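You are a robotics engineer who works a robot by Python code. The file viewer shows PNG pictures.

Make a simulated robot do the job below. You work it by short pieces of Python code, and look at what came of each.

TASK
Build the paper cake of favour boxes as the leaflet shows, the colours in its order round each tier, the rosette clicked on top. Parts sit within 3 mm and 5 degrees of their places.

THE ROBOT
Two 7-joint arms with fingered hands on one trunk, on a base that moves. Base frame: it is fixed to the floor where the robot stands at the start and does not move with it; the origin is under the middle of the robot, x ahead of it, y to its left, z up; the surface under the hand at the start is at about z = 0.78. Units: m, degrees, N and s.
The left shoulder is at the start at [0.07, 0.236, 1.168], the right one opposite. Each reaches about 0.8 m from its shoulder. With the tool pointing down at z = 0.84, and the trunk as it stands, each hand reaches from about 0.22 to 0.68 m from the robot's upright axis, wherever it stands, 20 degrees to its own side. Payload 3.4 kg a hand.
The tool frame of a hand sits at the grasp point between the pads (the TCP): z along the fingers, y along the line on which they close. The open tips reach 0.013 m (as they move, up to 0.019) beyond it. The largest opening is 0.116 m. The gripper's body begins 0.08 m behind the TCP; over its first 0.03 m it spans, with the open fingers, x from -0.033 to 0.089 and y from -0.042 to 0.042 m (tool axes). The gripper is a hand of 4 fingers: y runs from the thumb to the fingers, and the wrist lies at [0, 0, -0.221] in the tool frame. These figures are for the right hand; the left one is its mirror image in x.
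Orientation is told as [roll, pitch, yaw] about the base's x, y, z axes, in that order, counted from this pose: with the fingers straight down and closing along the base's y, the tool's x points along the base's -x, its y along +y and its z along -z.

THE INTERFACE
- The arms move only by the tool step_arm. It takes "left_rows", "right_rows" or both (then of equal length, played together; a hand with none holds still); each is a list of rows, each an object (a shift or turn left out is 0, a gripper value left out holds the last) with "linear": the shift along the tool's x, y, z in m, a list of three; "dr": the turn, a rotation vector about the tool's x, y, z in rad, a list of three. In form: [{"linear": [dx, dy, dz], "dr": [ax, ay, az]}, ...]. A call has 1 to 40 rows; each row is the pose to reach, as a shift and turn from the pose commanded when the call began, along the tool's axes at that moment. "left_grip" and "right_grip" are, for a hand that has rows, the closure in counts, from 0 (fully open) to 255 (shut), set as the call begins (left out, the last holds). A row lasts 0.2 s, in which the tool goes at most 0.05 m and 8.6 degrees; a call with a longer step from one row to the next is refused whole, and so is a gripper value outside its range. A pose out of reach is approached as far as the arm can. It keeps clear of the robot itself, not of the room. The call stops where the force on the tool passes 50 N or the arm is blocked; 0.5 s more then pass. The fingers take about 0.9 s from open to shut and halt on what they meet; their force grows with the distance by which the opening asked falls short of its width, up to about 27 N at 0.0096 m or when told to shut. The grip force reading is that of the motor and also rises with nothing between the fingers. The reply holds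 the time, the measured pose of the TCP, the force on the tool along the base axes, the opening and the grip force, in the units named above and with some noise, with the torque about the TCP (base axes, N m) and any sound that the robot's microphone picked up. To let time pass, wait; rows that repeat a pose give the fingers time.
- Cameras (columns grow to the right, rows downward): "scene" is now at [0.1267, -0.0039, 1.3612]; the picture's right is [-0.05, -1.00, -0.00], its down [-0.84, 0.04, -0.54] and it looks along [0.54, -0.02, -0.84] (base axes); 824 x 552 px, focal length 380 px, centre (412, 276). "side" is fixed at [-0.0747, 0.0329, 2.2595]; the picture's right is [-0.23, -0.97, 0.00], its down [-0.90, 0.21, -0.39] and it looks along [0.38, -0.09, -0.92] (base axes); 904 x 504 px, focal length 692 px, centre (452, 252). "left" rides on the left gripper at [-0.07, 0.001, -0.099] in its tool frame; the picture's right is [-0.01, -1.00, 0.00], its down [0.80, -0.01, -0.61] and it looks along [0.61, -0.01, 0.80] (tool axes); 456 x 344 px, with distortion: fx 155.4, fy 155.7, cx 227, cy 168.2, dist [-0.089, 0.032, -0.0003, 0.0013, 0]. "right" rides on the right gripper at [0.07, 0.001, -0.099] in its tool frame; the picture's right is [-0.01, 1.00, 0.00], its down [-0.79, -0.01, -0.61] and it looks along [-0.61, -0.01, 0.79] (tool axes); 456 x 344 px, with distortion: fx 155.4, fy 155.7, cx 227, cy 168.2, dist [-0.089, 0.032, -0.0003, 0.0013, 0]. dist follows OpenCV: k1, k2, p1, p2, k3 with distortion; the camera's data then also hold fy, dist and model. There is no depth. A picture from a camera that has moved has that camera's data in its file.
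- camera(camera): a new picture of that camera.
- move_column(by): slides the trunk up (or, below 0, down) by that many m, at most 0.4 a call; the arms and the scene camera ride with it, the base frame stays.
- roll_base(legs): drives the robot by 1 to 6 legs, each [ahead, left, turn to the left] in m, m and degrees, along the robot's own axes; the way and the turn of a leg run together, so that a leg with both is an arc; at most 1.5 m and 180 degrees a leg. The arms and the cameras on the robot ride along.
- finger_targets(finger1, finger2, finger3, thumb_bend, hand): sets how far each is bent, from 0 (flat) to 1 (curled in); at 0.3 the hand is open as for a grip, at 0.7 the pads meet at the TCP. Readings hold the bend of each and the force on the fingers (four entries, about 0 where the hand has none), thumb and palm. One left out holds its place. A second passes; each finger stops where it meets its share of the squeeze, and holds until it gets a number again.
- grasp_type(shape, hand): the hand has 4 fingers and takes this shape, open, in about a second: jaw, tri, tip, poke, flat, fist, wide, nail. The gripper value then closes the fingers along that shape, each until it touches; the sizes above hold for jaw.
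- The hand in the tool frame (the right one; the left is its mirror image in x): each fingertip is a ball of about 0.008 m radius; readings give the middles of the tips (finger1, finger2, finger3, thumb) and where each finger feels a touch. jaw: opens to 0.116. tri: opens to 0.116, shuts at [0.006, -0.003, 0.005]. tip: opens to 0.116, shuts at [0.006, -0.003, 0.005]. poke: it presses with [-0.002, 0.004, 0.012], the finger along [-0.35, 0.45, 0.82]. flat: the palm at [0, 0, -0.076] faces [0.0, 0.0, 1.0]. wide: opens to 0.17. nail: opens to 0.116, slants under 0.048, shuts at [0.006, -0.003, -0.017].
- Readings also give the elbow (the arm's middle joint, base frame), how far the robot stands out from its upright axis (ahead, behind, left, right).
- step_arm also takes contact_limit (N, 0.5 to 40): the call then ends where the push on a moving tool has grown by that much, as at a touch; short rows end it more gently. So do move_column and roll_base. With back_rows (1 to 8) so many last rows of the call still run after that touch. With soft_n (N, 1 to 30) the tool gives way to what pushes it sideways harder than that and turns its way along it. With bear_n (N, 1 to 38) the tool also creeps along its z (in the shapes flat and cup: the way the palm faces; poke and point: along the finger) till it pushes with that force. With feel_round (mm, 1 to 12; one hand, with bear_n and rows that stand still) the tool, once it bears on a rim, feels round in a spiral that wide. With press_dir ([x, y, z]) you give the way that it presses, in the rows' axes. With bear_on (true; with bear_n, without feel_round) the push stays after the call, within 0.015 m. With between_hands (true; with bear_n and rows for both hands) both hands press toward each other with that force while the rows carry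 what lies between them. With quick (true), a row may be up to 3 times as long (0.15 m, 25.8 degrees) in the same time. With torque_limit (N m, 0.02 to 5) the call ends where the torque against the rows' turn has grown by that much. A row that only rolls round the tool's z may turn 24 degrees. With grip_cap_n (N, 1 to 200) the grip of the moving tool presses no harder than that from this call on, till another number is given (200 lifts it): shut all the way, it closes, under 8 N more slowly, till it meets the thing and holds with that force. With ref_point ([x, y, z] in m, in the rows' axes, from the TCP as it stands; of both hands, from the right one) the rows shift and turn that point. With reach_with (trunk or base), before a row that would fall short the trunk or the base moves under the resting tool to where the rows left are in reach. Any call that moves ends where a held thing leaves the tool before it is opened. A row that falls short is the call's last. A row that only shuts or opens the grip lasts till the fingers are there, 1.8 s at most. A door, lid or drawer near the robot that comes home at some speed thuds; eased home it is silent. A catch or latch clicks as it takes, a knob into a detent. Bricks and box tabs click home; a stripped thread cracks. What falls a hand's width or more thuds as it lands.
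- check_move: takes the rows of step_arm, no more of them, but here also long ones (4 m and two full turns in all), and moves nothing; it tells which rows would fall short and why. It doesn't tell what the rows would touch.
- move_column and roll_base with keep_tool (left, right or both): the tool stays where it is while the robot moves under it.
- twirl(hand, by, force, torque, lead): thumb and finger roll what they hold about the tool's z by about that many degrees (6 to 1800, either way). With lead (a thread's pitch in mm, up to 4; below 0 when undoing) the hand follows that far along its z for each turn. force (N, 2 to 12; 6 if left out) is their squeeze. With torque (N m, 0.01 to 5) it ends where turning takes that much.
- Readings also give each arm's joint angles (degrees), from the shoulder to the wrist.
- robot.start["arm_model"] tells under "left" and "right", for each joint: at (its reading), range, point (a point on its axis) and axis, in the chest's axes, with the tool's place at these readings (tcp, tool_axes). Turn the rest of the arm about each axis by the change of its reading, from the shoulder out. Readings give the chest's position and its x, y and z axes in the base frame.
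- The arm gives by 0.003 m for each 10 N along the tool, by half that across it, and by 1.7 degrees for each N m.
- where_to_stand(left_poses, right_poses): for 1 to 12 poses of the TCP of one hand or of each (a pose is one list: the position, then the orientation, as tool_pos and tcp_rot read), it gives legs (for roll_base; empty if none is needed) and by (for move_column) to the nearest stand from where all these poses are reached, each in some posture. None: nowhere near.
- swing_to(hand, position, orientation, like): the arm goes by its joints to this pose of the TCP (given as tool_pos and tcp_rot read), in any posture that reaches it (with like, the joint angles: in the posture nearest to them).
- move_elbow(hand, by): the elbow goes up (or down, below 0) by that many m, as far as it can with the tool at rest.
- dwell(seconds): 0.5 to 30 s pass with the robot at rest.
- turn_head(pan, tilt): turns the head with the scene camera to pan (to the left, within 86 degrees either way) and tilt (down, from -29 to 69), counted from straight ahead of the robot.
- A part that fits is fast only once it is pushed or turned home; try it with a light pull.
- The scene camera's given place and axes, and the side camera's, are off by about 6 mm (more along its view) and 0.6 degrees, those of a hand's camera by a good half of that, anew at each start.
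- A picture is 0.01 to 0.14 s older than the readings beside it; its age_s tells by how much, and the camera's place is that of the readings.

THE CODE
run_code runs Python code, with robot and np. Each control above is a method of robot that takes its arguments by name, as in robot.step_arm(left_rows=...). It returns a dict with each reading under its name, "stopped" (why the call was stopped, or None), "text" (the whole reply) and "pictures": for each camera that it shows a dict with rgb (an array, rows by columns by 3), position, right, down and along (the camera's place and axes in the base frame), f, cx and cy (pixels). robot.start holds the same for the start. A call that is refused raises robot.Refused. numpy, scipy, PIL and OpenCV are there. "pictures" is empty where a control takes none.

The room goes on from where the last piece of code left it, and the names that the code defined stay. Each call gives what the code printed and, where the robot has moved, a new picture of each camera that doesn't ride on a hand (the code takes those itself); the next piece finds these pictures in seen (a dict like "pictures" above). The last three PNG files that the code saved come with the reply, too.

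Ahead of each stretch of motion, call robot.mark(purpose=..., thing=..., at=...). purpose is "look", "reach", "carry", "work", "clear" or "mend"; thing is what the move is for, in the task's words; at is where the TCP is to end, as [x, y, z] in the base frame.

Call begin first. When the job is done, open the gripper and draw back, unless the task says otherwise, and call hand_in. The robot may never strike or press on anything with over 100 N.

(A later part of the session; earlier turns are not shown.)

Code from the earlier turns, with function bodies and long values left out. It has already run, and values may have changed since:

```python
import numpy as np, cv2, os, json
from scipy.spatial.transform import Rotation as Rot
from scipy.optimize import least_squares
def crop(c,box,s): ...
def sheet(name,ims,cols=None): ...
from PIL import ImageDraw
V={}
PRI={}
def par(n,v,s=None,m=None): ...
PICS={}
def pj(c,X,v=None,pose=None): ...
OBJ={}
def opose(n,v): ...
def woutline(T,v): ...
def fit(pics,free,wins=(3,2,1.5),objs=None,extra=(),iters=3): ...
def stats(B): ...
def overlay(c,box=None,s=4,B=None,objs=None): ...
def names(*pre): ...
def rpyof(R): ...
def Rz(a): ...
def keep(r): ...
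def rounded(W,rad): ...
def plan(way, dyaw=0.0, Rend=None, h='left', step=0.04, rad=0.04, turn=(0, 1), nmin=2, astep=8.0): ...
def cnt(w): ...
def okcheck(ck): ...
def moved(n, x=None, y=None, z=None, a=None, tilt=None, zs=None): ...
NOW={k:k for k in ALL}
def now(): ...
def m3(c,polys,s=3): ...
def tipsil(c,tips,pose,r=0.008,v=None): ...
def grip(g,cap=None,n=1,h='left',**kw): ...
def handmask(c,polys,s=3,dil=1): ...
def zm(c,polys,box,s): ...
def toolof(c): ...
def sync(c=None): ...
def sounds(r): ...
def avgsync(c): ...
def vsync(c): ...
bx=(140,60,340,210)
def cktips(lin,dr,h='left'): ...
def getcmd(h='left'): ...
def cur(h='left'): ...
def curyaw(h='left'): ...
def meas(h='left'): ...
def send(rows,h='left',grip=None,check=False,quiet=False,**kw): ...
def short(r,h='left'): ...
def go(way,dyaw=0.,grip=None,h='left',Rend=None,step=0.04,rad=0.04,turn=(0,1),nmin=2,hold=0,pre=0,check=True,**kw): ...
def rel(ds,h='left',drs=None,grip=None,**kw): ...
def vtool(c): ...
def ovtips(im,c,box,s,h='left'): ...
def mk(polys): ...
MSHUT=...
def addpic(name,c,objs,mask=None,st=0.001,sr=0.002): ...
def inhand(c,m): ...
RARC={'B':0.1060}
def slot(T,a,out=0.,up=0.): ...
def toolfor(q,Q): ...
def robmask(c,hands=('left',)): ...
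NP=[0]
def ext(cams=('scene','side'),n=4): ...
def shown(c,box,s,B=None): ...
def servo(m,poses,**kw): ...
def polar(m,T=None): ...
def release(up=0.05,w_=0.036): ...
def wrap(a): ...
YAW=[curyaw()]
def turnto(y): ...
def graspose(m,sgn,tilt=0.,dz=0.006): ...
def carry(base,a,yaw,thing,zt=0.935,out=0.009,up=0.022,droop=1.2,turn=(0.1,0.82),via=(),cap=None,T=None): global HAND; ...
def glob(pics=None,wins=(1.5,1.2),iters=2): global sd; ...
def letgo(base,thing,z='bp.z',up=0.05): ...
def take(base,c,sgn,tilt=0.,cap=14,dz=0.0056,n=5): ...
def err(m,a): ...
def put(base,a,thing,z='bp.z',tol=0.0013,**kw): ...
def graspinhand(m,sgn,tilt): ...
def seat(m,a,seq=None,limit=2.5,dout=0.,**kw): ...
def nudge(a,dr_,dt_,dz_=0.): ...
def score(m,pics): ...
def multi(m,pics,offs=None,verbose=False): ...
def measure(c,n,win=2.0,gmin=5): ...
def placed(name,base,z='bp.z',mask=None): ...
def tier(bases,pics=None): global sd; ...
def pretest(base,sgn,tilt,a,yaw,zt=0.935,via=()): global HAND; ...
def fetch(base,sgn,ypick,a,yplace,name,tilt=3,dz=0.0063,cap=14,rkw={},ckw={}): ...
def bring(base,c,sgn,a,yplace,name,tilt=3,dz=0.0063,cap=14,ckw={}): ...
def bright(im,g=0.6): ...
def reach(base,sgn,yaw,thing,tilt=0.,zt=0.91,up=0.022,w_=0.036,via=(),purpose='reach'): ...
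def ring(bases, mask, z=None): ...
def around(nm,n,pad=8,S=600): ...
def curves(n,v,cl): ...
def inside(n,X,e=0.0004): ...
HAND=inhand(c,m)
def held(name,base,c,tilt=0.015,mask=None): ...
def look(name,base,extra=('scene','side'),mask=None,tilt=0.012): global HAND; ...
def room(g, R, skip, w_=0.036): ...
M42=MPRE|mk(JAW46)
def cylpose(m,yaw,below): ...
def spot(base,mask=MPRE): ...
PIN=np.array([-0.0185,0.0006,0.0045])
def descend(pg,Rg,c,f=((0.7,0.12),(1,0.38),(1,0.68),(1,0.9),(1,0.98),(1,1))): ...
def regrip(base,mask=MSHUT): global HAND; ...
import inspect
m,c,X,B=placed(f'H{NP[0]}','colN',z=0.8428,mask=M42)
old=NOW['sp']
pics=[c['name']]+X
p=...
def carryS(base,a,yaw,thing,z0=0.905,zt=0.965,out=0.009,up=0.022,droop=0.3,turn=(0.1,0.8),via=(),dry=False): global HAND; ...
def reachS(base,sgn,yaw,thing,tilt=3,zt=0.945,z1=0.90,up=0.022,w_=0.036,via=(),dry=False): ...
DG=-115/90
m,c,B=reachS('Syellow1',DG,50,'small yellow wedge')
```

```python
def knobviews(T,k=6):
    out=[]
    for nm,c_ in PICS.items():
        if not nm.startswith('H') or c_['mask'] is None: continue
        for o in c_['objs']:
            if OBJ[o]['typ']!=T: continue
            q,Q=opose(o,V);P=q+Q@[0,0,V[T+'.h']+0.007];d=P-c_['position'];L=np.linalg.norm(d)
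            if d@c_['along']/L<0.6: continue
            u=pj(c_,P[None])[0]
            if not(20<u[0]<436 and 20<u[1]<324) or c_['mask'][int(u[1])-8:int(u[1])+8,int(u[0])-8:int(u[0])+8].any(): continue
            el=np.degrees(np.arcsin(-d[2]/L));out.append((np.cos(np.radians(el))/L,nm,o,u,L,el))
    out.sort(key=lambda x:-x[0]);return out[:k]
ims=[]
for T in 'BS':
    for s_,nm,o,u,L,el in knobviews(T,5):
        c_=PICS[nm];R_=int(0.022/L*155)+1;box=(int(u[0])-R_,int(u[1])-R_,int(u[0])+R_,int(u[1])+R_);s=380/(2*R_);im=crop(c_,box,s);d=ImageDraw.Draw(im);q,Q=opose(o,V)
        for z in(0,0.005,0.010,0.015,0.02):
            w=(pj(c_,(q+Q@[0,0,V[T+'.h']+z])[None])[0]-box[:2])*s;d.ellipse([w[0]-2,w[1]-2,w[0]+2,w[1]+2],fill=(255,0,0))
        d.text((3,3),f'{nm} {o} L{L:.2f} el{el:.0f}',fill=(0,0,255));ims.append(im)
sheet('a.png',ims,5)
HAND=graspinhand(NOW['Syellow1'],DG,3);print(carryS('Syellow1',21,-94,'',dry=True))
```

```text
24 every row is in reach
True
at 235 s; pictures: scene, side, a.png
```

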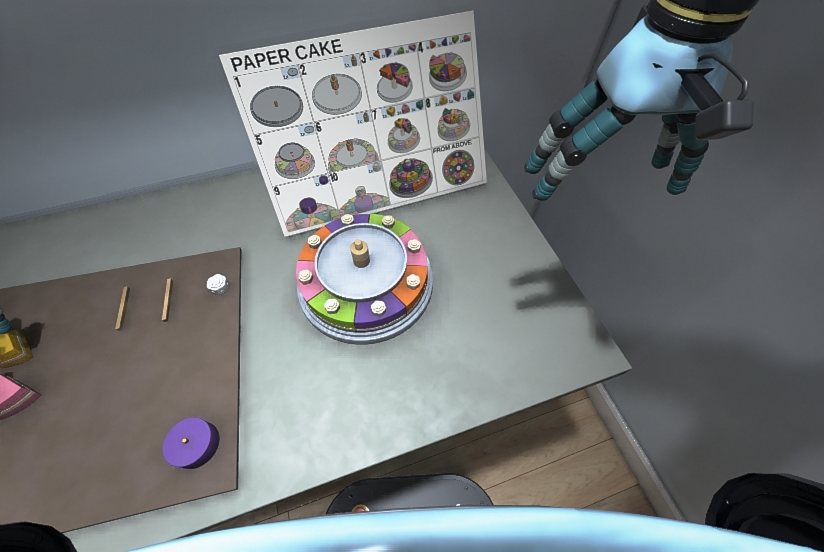

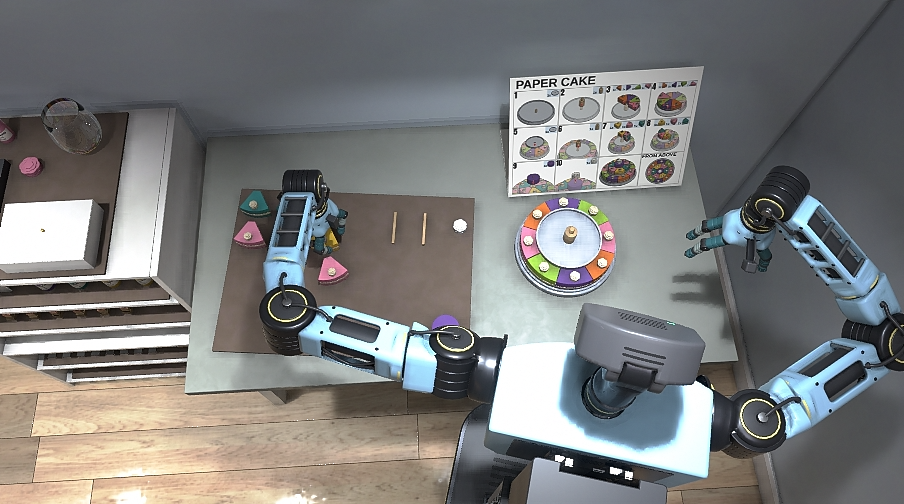

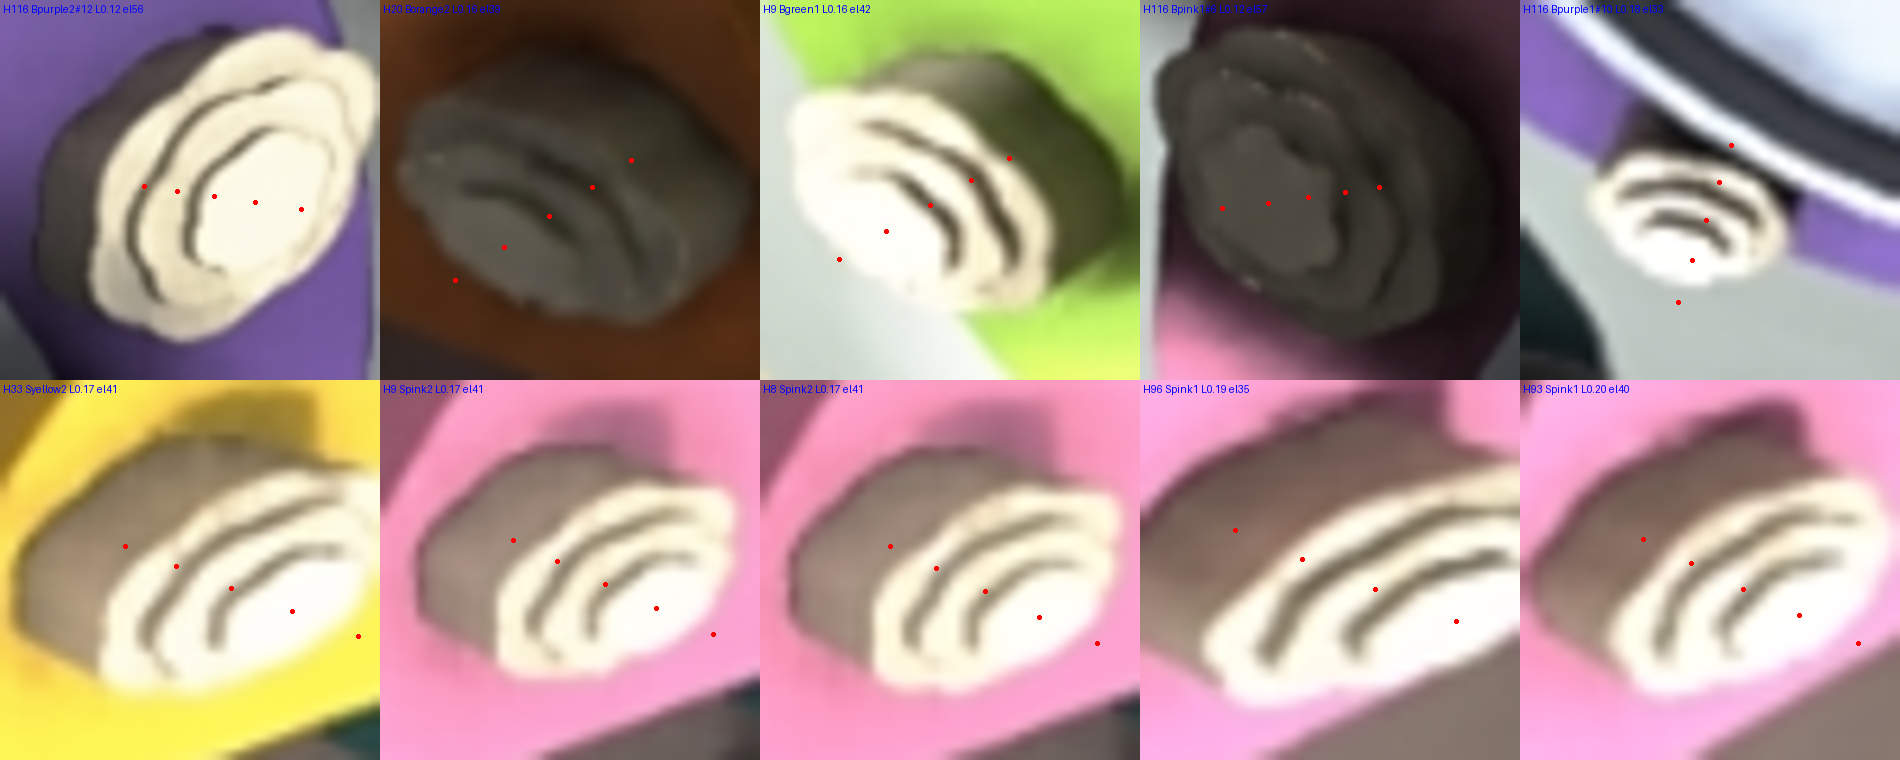

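```python
m,c,B=take('Syellow1',c,DG,tilt=3,cap=13,dz=0.0063,n=5)
sheet('b.png',[bright(ovtips(overlay(c,bx,4,B),c,bx,4)),bright(crop(c,bx,4))])
```

```text
t 235.9 pos [0.6007, 0.1559, 0.8391] cmd [0.6025 0.1569 0.8382] rot [0.0, 3.2, 49.5] F [0.7, 0.2, 0.9] w 0.0367 ff [0.0, 0.1, 0.0, 0.0, 0.4, 0.0] q [53.5, 93.3, -73.3, 83.4, -82.7, 72.0, -26.7] 
t 238.3 pos [0.6006, 0.1559, 0.839] cmd [0.6025 0.1569 0.8382] rot [0.0, 3.2, 49.5] F [0.3, -0.2, -0.2] w 0.0109 ff [12.4, 0.1, 0.1, 0.0, 12.4, 0.1] q [53.5, 93.3, -73.3, 83.4, -82.7, 72.0, -26.7] 
  touch [[-0.0192, 0.0101, 0.0055], None, None, [-0.0192, -0.0063, 0.0047]] 12.9 [[-0.019, 0.0154, 0.0041], [0.0186, 0.0012, 0.002], [0.0188, -0.0102, 0.0025], [-0.0196, -0.0126, 0.004]]
{'H136': (59, 0.15)} shifted [-1.2, 1.5, -26.6] in hand [-0.0219  0.0015  0.05  ] [   2.7936    1.2825 -113.3311]
at 238 s; pictures: scene, side, b.png
```

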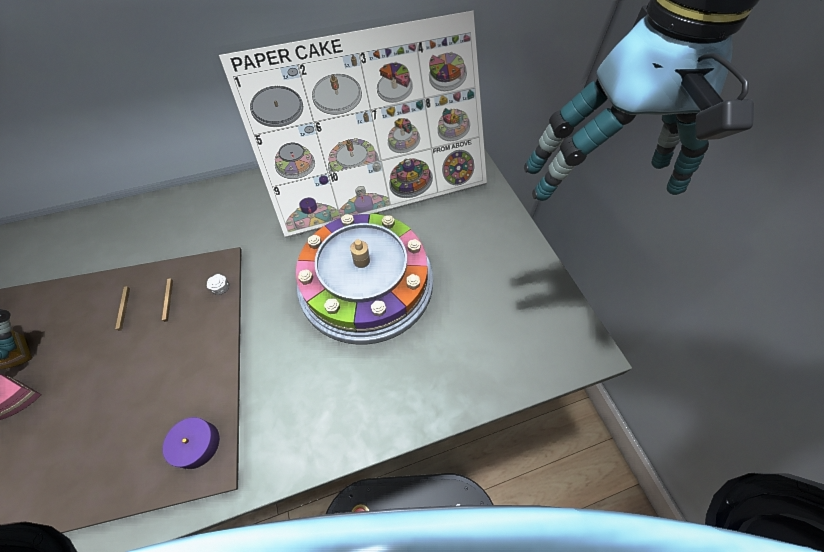

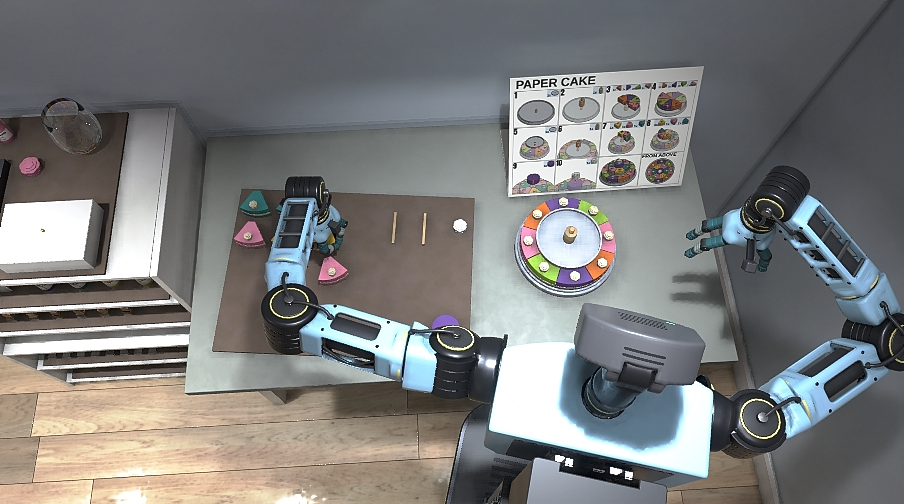

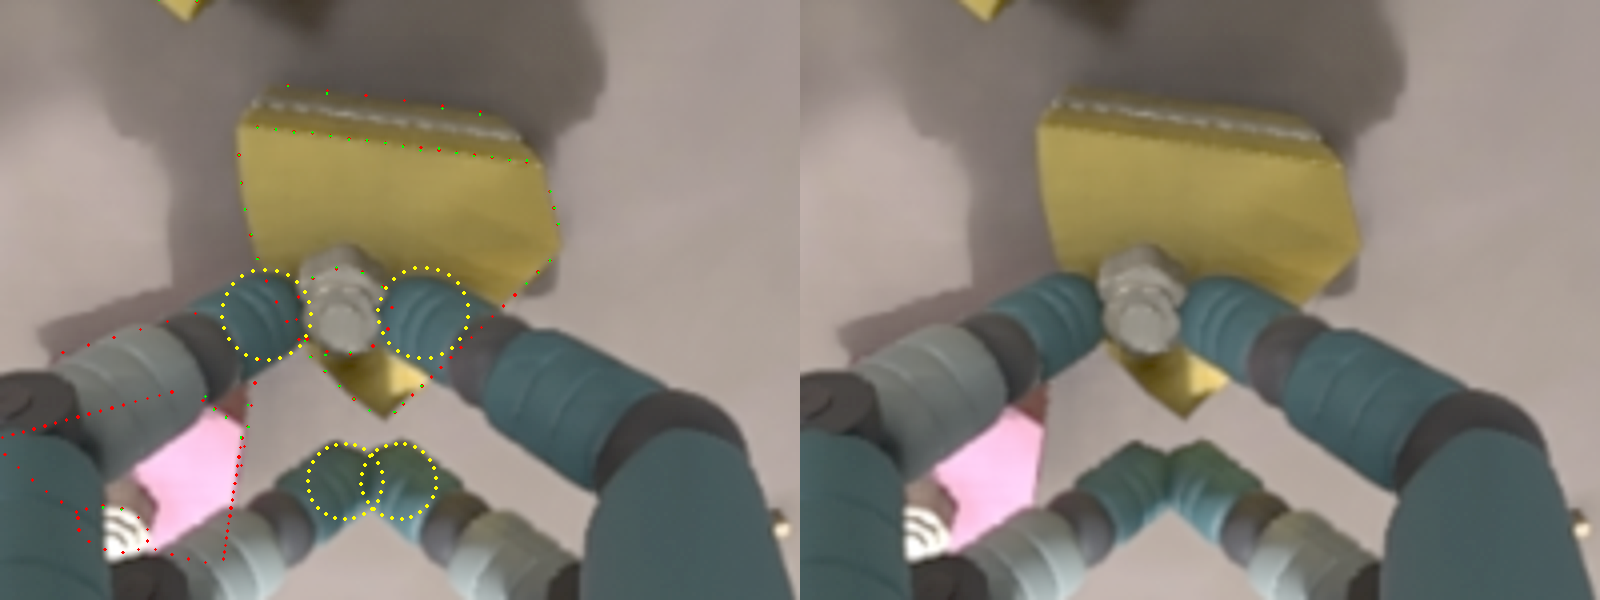

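```python
m,c,X,B=carryS('Syellow1',21,-94,'small yellow wedge')
overlay(c,None,3,B).save('a.png')
sheet('b.png',[around(X[0],m,30),around(X[1],m,30)])
```

```text
t 244.5 pos [0.5472, -0.3255, 0.9155] cmd [ 0.5477 -0.3254  0.9161] rot [0.0, 2.8, -92.0] F [0.5, 0.8, 0.5] w 0.0108 ff [11.9, 0.1, 0.1, 0.0, 11.9, 0.1] q [78.1, 28.4, -77.4, 85.1, -101.8, 98.5, -102.2] 
{'H137': (171, 0.28), 'X138sc': (401, 0.21), 'X139si': (569, 0.16)} [47, 46, 46, 45, 42, 24] sd [0.3, 0.3, 0.3, 2.6, 7.0, 7.9]
  tool [ 0.5481 -0.3255  0.9155] in hand [-0.0225  0.0015  0.0489] [   3.2136    2.5282 -112.6829]
   Syellow1#3: arc 77.6 ang 20.02 yaw 20.69 dz 22.5 tilt(out up,ccw up) -1.5 -0.6
at 245 s; pictures: scene, side, a.png, b.png
```

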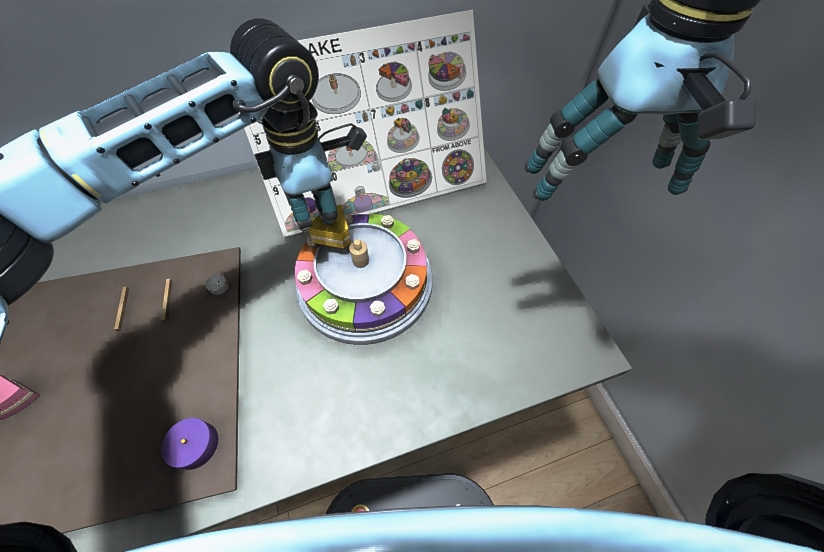

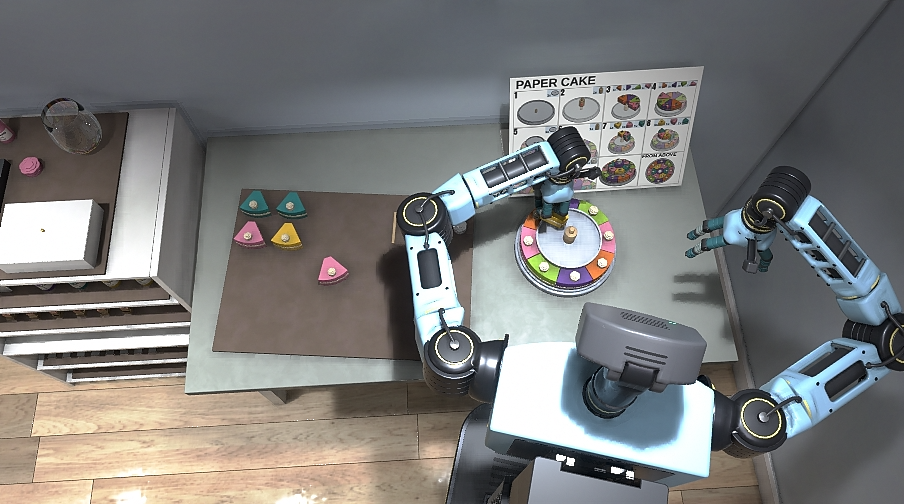

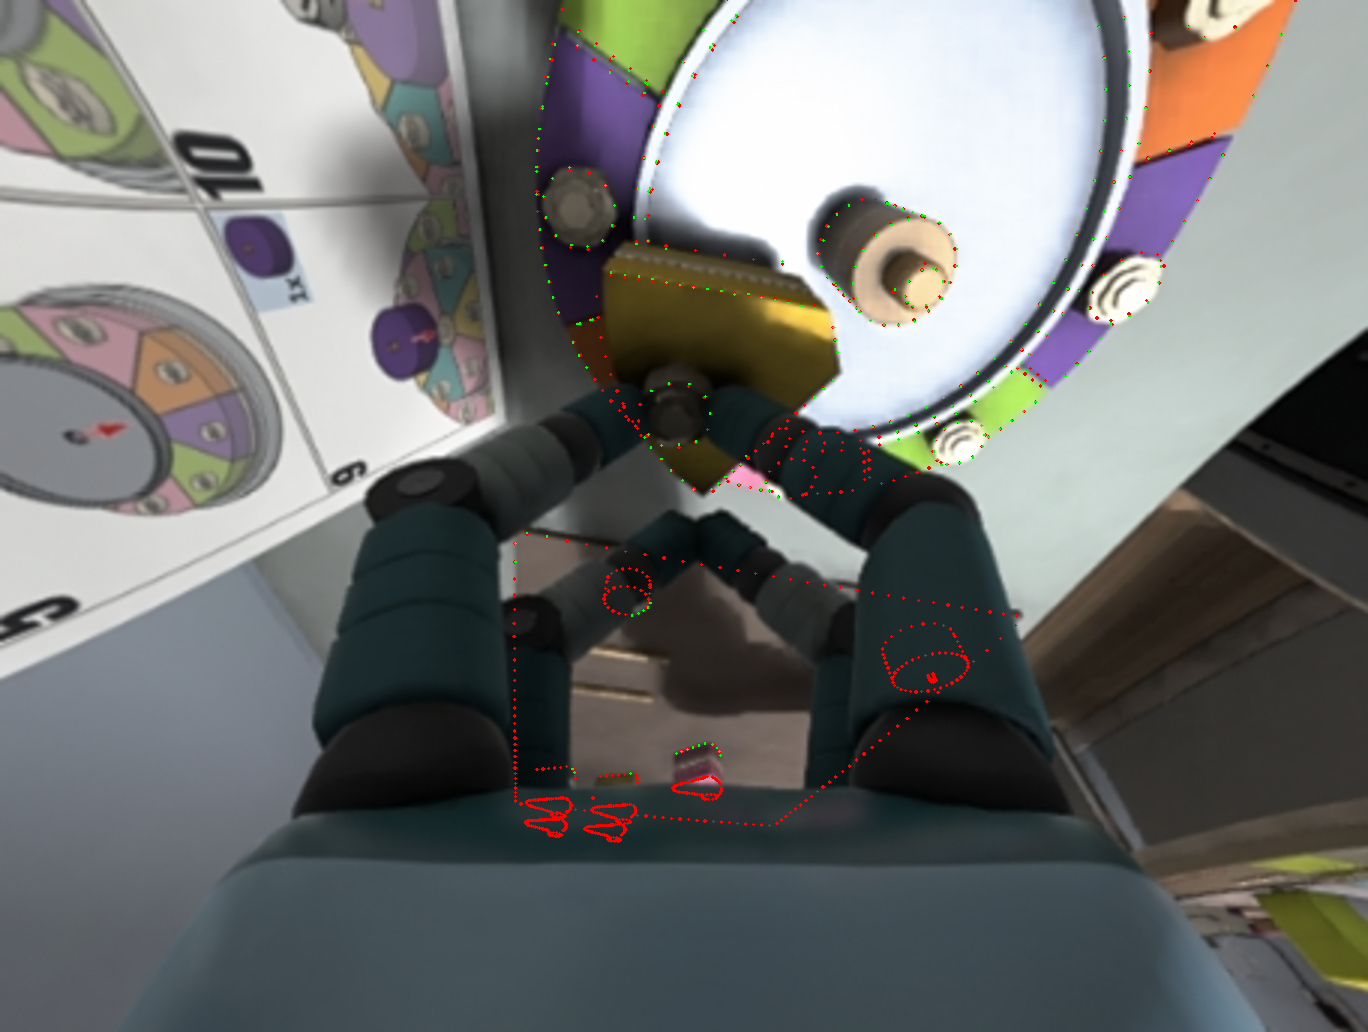

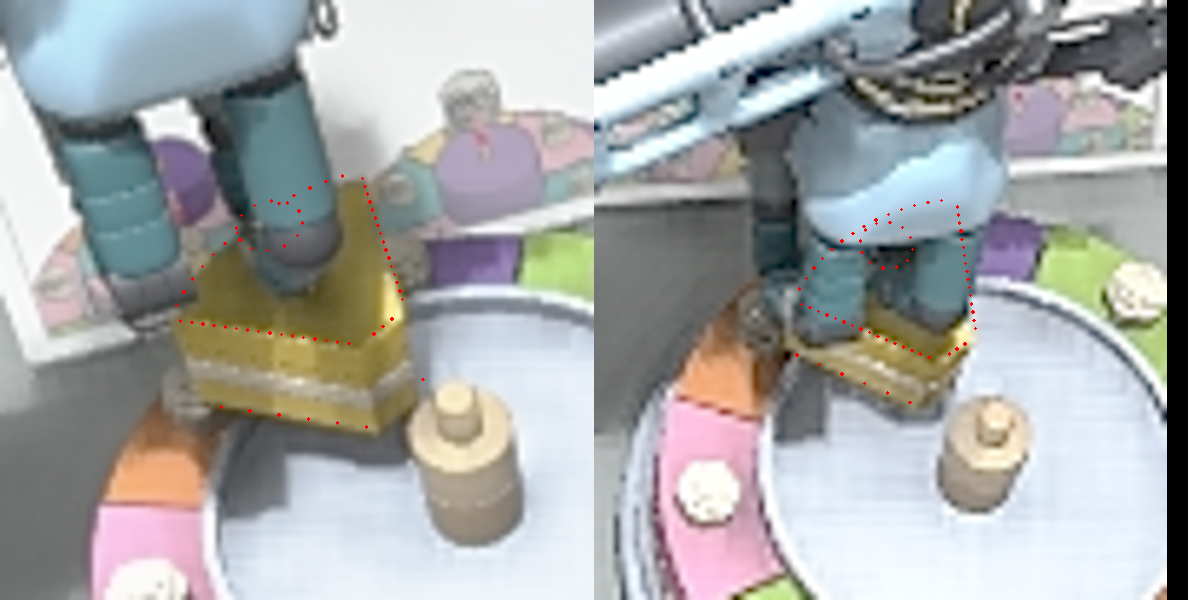

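```python
pics=[p for p in PICS if PICS[p]['mask'] is not None and PICS[p]['objs']]
def nS(p): 
    return sum(len(b['i']) for b in [measure(PICS[p],o,1.5) for o in PICS[p]['objs'] if OBJ[o]['typ']=='S'] if b)
cn={p:nS(p) for p in pics};use=[p for p in pics if cn[p]>60 or p in('H135','H136','H137','X138sc','X139si')];print(len(use))
Ss=sorted({o for p in use for o in PICS[p]['objs'] if OBJ[o]['typ']=='S'})
Sk=[k for k in V if k.startswith('S.')];v0={k:V[k] for k in Sk}
sd,B=fit(use,Sk+names(*Ss,*use),wins=(1.5,1.2),iters=2)
print({k:(round(v0[k]*1000,2),round(V[k]*1000,2),round(sd[k]*1000,2)) for k in Sk})
c=PICS['H137'];m=NOW['Syellow1'];print(polar(m),inhand(c,m)[0],rpyof(inhand(c,m)[1]));print(inhand(PICS['H136'],'Syellow1#2')[0],rpyof(inhand(PICS['H136'],'Syellow1#2')[1]))
box=(190,70,290,170)
sheet('a.png',[bright(overlay(PICS['H136'],box,9,B)),bright(overlay(c,box,9,B))])
```

```text
75
{'S.R': (np.float64(67.71), np.float64(67.39), np.float64(0.31)), 'S.r0': (np.float64(13.75), np.float64(13.71), np.float64(0.32)), 'S.h': (np.float64(35.8), np.float64(35.78), np.float64(0.03)), 'S.rk': (np.float64(54.18), np.float64(54.0), np.float64(0.33)), 'S.kr': (np.float64(8.66), np.float64(8.48), np.float64(0.04)), 'S.kh': (np.float64(10.06), np.float64(9.99), np.float64(0.09)), 'S.g': (np.float64(-0.1), np.float64(-0.06), np.float64(0.16)), 'S.dal': (np.float64(-0.37), np.float64(0.72), np.float64(0.48))}
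Syellow1#3: arc 77.5 ang 20.14 yaw 20.67 dz 22.7 tilt(out up,ccw up) -1.2 -0.4 [-0.0223  0.0016  0.0487] [   3.0176    2.202  -112.6853]
[-0.022   0.0016  0.0497] [   2.8292    1.2577 -113.312 ]
at 245 s; pictures: a.png
```

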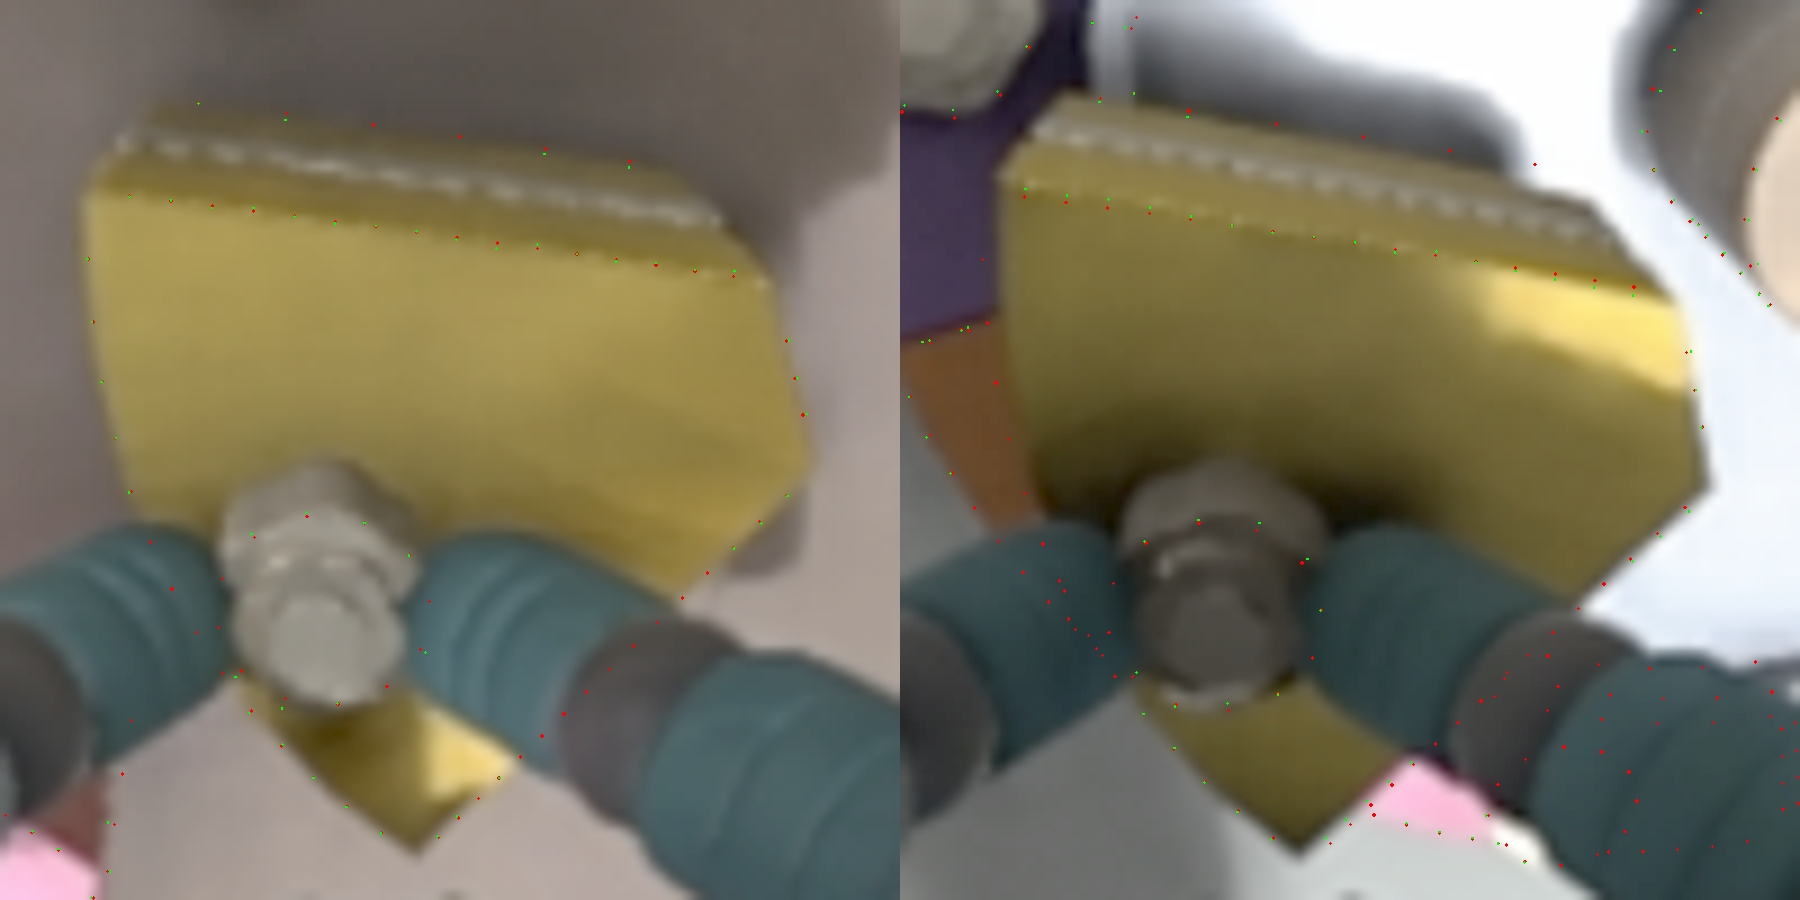

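```python
def held(name,base,c,tilt=0.015,mask=None):
    addpic(name,c,[],mask=MSHUT if mask is None else mask); p,R=toolof(c); q=p+R@HAND[0]; Q=R@HAND[1]; a=np.arctan2(Q[1,0],Q[0,0])
    m=moved(NOW[base],q[0],q[1],q[2],a,tilt=0.015,zs=0.0007); tv=Rot.from_matrix(Q@Rz(np.degrees(a)).T).as_rotvec()
    par(m+'.tx',tv[0],tilt);par(m+'.ty',tv[1],tilt)
    if m+'.a' in V: PRI[m+'.a']=(a,0.05)
    c['objs']=now(); return m
print({k:PRI[k] for k in names(m)})
PRI[m+'.a']=(PRI[m+'.a'][0],0.05);X=['X138sc','X139si']
V[m+'.a']-=np.radians(2)
fit(['H137']+X,names(m),wins=(3,2,1.5),objs=[m]);print(multi(m,['H137']+X)[1])
sd,B=fit(['H137']+X,names('H137',m,*X),wins=(1.5,1.2),iters=2);print(stats(B),{k:round(sd[k]*1000,2) for k in names(m)})
HAND=inhand(c,m);print(polar(m),HAND[0],rpyof(HAND[1]))
sheet('a.png',[bright(overlay(c,box,9,B)),around(X[0],m,10,900)])
```

```text
{'Syellow1#3.x': (np.float64(0.5490402836077309), 0.02), 'Syellow1#3.y': (np.float64(-0.3449169740137494), 0.02), 'Syellow1#3.a': (np.float64(0.36904009072025684), 0.003), 'Syellow1#3.z': (np.float64(0.8645567161440544), 0.002), 'Syellow1#3.tx': (-0.0050946750932628765, 0.012), 'Syellow1#3.ty': (-0.0041847966763311735, 0.012)}
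[58, 58, 58, 58, 52, 57]
{'H137': (177, 0.24), 'X138sc': (401, 0.2), 'X139si': (568, 0.13)} {'Syellow1#3.x': np.float64(0.27), 'Syellow1#3.y': np.float64(0.28), 'Syellow1#3.a': np.float64(3.56), 'Syellow1#3.z': np.float64(0.26), 'Syellow1#3.tx': np.float64(6.36), 'Syellow1#3.ty': np.float64(7.59)}
Syellow1#3: arc 77.5 ang 19.78 yaw 19.00 dz 22.6 tilt(out up,ccw up) -1.1 -0.7 [-0.0227  0.0016  0.0489] [   3.3075    2.0144 -111.0846]
at 245 s; pictures: a.png
```

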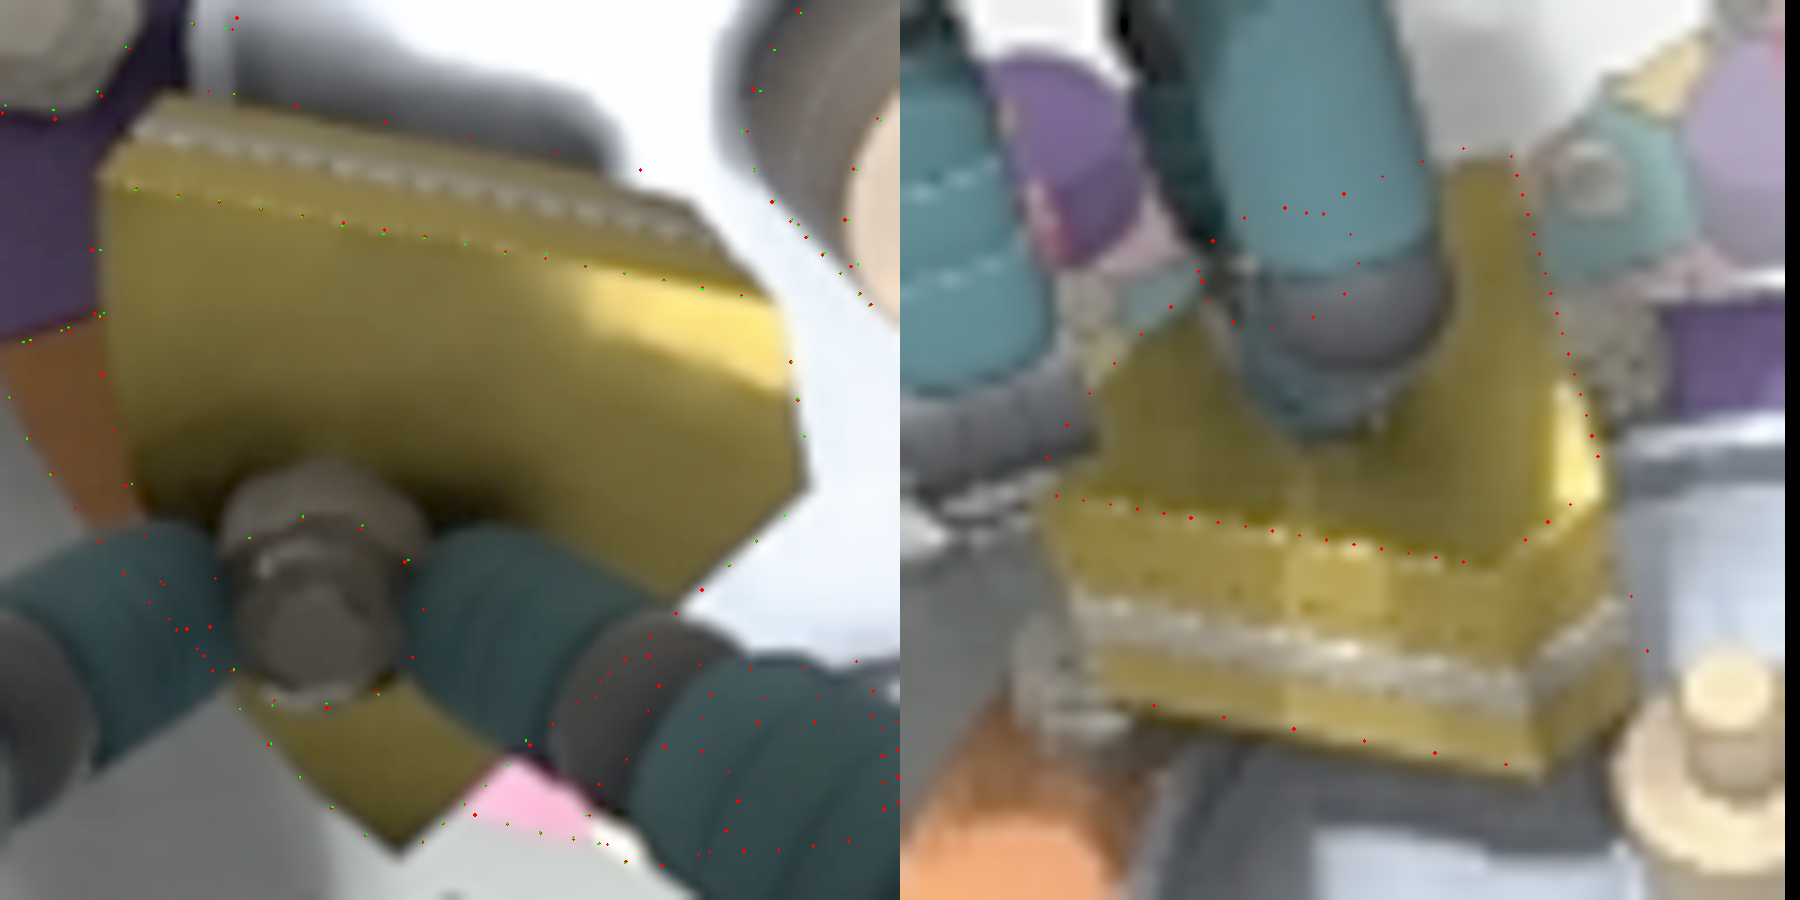

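```python
H0=inhand(PICS['H136'],'Syellow1#2')
def setpose(m,q,Q):
    a=np.arctan2(Q[1,0],Q[0,0]);tv=Rot.from_matrix(Q@Rz(np.degrees(a)).T).as_rotvec()
    V[m+'.x'],V[m+'.y'],V[m+'.z']=q;V[m+'.tx'],V[m+'.ty']=tv[:2]
    if m+'.a' in V: V[m+'.a']=a
p,R=vtool(c)
for da in (0,-2,-3):
  for ty in (0,1,2):
    q=p+R@H0[0];Q=R@H0[1];g=np.array([0,0,0.045]);Q2=Rot.from_rotvec(R[:,1]*np.radians(ty)).as_matrix()@Rz(da)@Q;setpose(m,q+Q@g-Q2@g,Q2);PRI[m+'.z']=(V[m+'.z'],0.0004)
    sd,B=fit(['H137']+X,names(m),wins=(1.8,1.4,1.2),objs=[m],iters=2);h_=inhand(c,m);print(da,ty,round(score(m,['H137']+X),1),polar(m),h_[0],rpyof(h_[1]))
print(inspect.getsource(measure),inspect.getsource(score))
sheet('a.png',[bright(overlay(c,box,9,B)),around(X[0],m,10,900)])
```

```text
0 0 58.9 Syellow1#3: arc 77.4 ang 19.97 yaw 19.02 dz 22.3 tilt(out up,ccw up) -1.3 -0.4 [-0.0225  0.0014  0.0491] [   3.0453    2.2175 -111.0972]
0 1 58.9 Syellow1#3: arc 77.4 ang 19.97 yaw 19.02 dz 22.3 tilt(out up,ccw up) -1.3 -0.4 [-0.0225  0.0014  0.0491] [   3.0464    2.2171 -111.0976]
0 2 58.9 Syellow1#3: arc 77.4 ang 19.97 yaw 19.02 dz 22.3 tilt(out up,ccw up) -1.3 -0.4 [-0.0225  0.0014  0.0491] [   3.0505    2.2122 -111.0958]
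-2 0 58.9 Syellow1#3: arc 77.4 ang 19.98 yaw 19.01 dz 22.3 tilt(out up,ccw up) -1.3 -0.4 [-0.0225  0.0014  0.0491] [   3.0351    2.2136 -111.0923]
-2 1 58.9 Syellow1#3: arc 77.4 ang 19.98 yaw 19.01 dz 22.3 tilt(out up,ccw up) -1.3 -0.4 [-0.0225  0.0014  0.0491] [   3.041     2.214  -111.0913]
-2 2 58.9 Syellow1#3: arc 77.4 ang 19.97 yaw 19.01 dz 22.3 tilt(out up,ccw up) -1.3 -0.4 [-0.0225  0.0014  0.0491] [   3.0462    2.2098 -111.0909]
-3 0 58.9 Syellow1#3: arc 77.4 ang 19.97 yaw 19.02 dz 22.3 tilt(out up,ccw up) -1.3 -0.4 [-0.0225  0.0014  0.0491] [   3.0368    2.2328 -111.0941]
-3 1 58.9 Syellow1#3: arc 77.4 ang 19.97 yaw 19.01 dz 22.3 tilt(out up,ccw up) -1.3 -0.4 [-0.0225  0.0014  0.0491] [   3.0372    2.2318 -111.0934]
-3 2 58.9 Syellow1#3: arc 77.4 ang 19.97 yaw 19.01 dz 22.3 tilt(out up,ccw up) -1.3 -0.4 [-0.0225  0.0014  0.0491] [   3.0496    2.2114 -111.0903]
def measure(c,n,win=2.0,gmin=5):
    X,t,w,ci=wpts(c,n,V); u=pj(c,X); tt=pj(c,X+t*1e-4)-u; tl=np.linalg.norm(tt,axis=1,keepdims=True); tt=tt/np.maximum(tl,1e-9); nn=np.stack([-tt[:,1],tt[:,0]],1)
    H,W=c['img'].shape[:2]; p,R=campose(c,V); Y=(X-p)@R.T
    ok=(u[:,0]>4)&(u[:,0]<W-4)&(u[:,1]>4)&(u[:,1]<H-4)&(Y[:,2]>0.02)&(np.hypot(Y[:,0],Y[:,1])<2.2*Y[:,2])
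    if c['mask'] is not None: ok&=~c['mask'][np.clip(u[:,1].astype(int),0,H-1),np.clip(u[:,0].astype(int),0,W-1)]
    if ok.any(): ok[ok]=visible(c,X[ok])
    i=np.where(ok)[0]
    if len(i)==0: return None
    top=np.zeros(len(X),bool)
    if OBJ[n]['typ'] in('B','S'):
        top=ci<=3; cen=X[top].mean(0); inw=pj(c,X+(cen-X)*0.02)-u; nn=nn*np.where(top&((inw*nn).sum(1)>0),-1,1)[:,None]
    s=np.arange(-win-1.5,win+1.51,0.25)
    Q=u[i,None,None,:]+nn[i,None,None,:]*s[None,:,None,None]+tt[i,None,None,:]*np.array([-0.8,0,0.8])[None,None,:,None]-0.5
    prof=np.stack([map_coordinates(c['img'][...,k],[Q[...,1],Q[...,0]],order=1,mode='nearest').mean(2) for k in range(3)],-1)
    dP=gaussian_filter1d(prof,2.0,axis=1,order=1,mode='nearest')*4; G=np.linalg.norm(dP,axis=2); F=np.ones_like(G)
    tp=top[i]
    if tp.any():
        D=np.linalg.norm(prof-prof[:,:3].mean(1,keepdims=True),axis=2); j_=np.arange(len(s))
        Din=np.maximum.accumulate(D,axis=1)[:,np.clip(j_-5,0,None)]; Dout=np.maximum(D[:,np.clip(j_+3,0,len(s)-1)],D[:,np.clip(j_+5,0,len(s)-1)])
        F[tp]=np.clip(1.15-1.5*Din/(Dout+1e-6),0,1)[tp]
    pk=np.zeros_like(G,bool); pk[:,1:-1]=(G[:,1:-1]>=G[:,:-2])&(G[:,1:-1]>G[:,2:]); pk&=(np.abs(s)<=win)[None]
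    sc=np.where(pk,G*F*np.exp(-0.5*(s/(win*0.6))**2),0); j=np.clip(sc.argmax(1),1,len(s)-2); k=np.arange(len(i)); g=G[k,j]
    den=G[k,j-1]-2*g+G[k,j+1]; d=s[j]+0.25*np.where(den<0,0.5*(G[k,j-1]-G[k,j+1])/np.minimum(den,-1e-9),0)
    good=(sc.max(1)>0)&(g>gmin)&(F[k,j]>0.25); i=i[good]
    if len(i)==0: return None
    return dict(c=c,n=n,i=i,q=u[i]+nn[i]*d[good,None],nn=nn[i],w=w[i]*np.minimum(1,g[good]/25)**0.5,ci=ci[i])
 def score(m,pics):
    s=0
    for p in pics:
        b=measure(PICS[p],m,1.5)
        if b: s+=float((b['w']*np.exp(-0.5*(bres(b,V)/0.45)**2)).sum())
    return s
at 245 s; pictures: a.png
```

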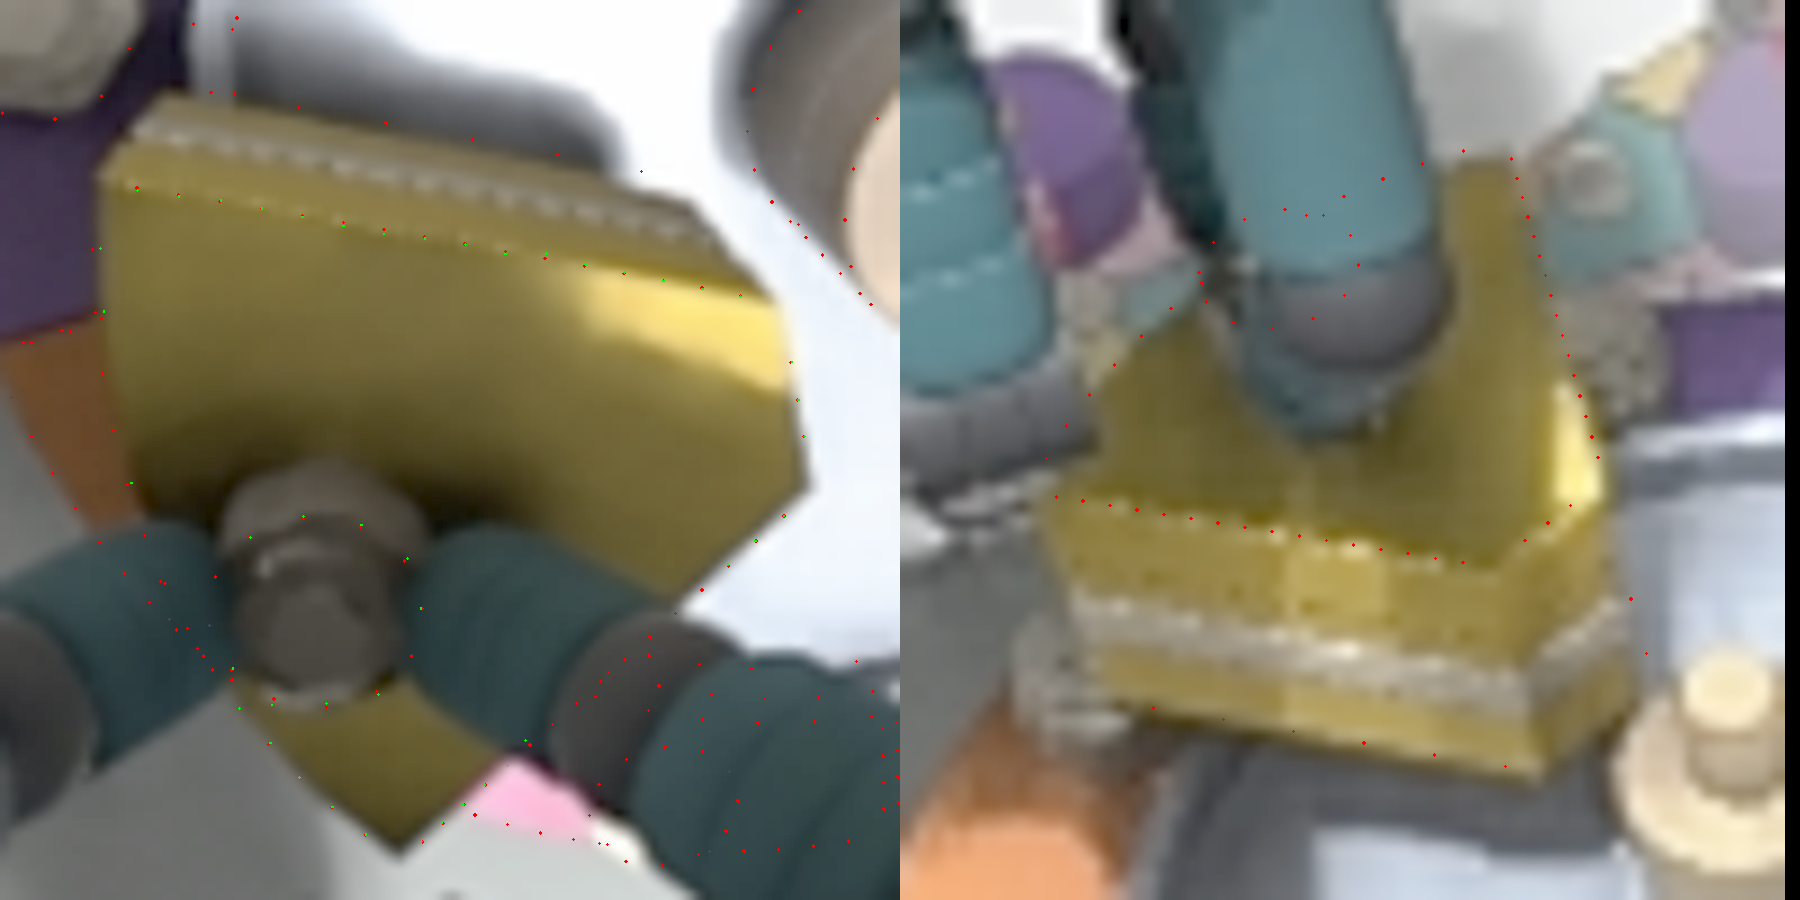

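```python
def wcorners(T):
    R_,r0,w0,be,rk=woutline(T,V);h=V[T+'.h']
    top=[[R_*np.cos(be)-rk,-R_*np.sin(be),h],[r0-rk,-w0,h],[r0-rk,w0,h],[R_*np.cos(be)-rk,R_*np.sin(be),h]]
    return np.array(top+[[x,y,0] for x,y,z in top])
C=wcorners('S')[[0,1,2,3,4,5]]
u0=np.array([(82,190),(772,280),(812,468),(416,857),(158,98),(682,173)])/9+box[:2]
u1=np.array([(100,173),(778,298),(812,488),(398,860),(167,90),(692,203)])/9+box[:2]
c0=PICS['H136'];q,Q=opose('Syellow1#2',V);pu=pj(c0,q+C@Q.T);print((u0-pu).round(2))
g=np.array([0,0,0.045]);p,R=vtool(c)
def f(x):
    Q_=R@Rot.from_rotvec(x[3:]).as_matrix()@H0[1];q_=p+R@(H0[0]+H0[1]@g+x[:3])-Q_@g
    return np.concatenate([((pj(c,q_+C@Q_.T)-pu)-(u1-u0)).ravel()/0.3,x[:3]/0.0005])
s=least_squares(f,np.zeros(6));print(s.x[:3]*1000,np.degrees(s.x[3:]),s.fun.round(1),np.sqrt(np.diag(np.linalg.inv(s.jac.T@s.jac)))*[1000,1000,1000,57,57,57])
x=s.x;Q_=R@Rot.from_rotvec(x[3:]).as_matrix()@H0[1];q_=p+R@(H0[0]+H0[1]@g+x[:3])-Q_@g;setpose(m,q_,Q_);print(polar(m),score(m,['H137']+X))
sheet('a.png',[bright(overlay(c,box,9)),around(X[0],m,10,900)])
```

```text
[[-0.6  -0.12]
 [-0.12 -0.28]
 [-0.31  0.06]
 [-0.29 -0.01]
 [ 1.6   0.28]
 [-0.01  0.42]]
[-0.4137  0.1583 -0.1123] [-0.1963  1.0955  2.9458] [ 0.1 -0.2  0.7  0.5 -0.9  0.3 -0.2  1.1  2.   0.8 -1.6 -2.3 -0.8  0.3 -0.2] [0.1514 0.1602 0.2945 0.3642 0.2957 0.1873]
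Syellow1#3: arc 78.1 ang 20.64 yaw 18.23 dz 21.9 tilt(out up,ccw up) 0.2 0.7 46.03183981108524
at 245 s; pictures: a.png
```

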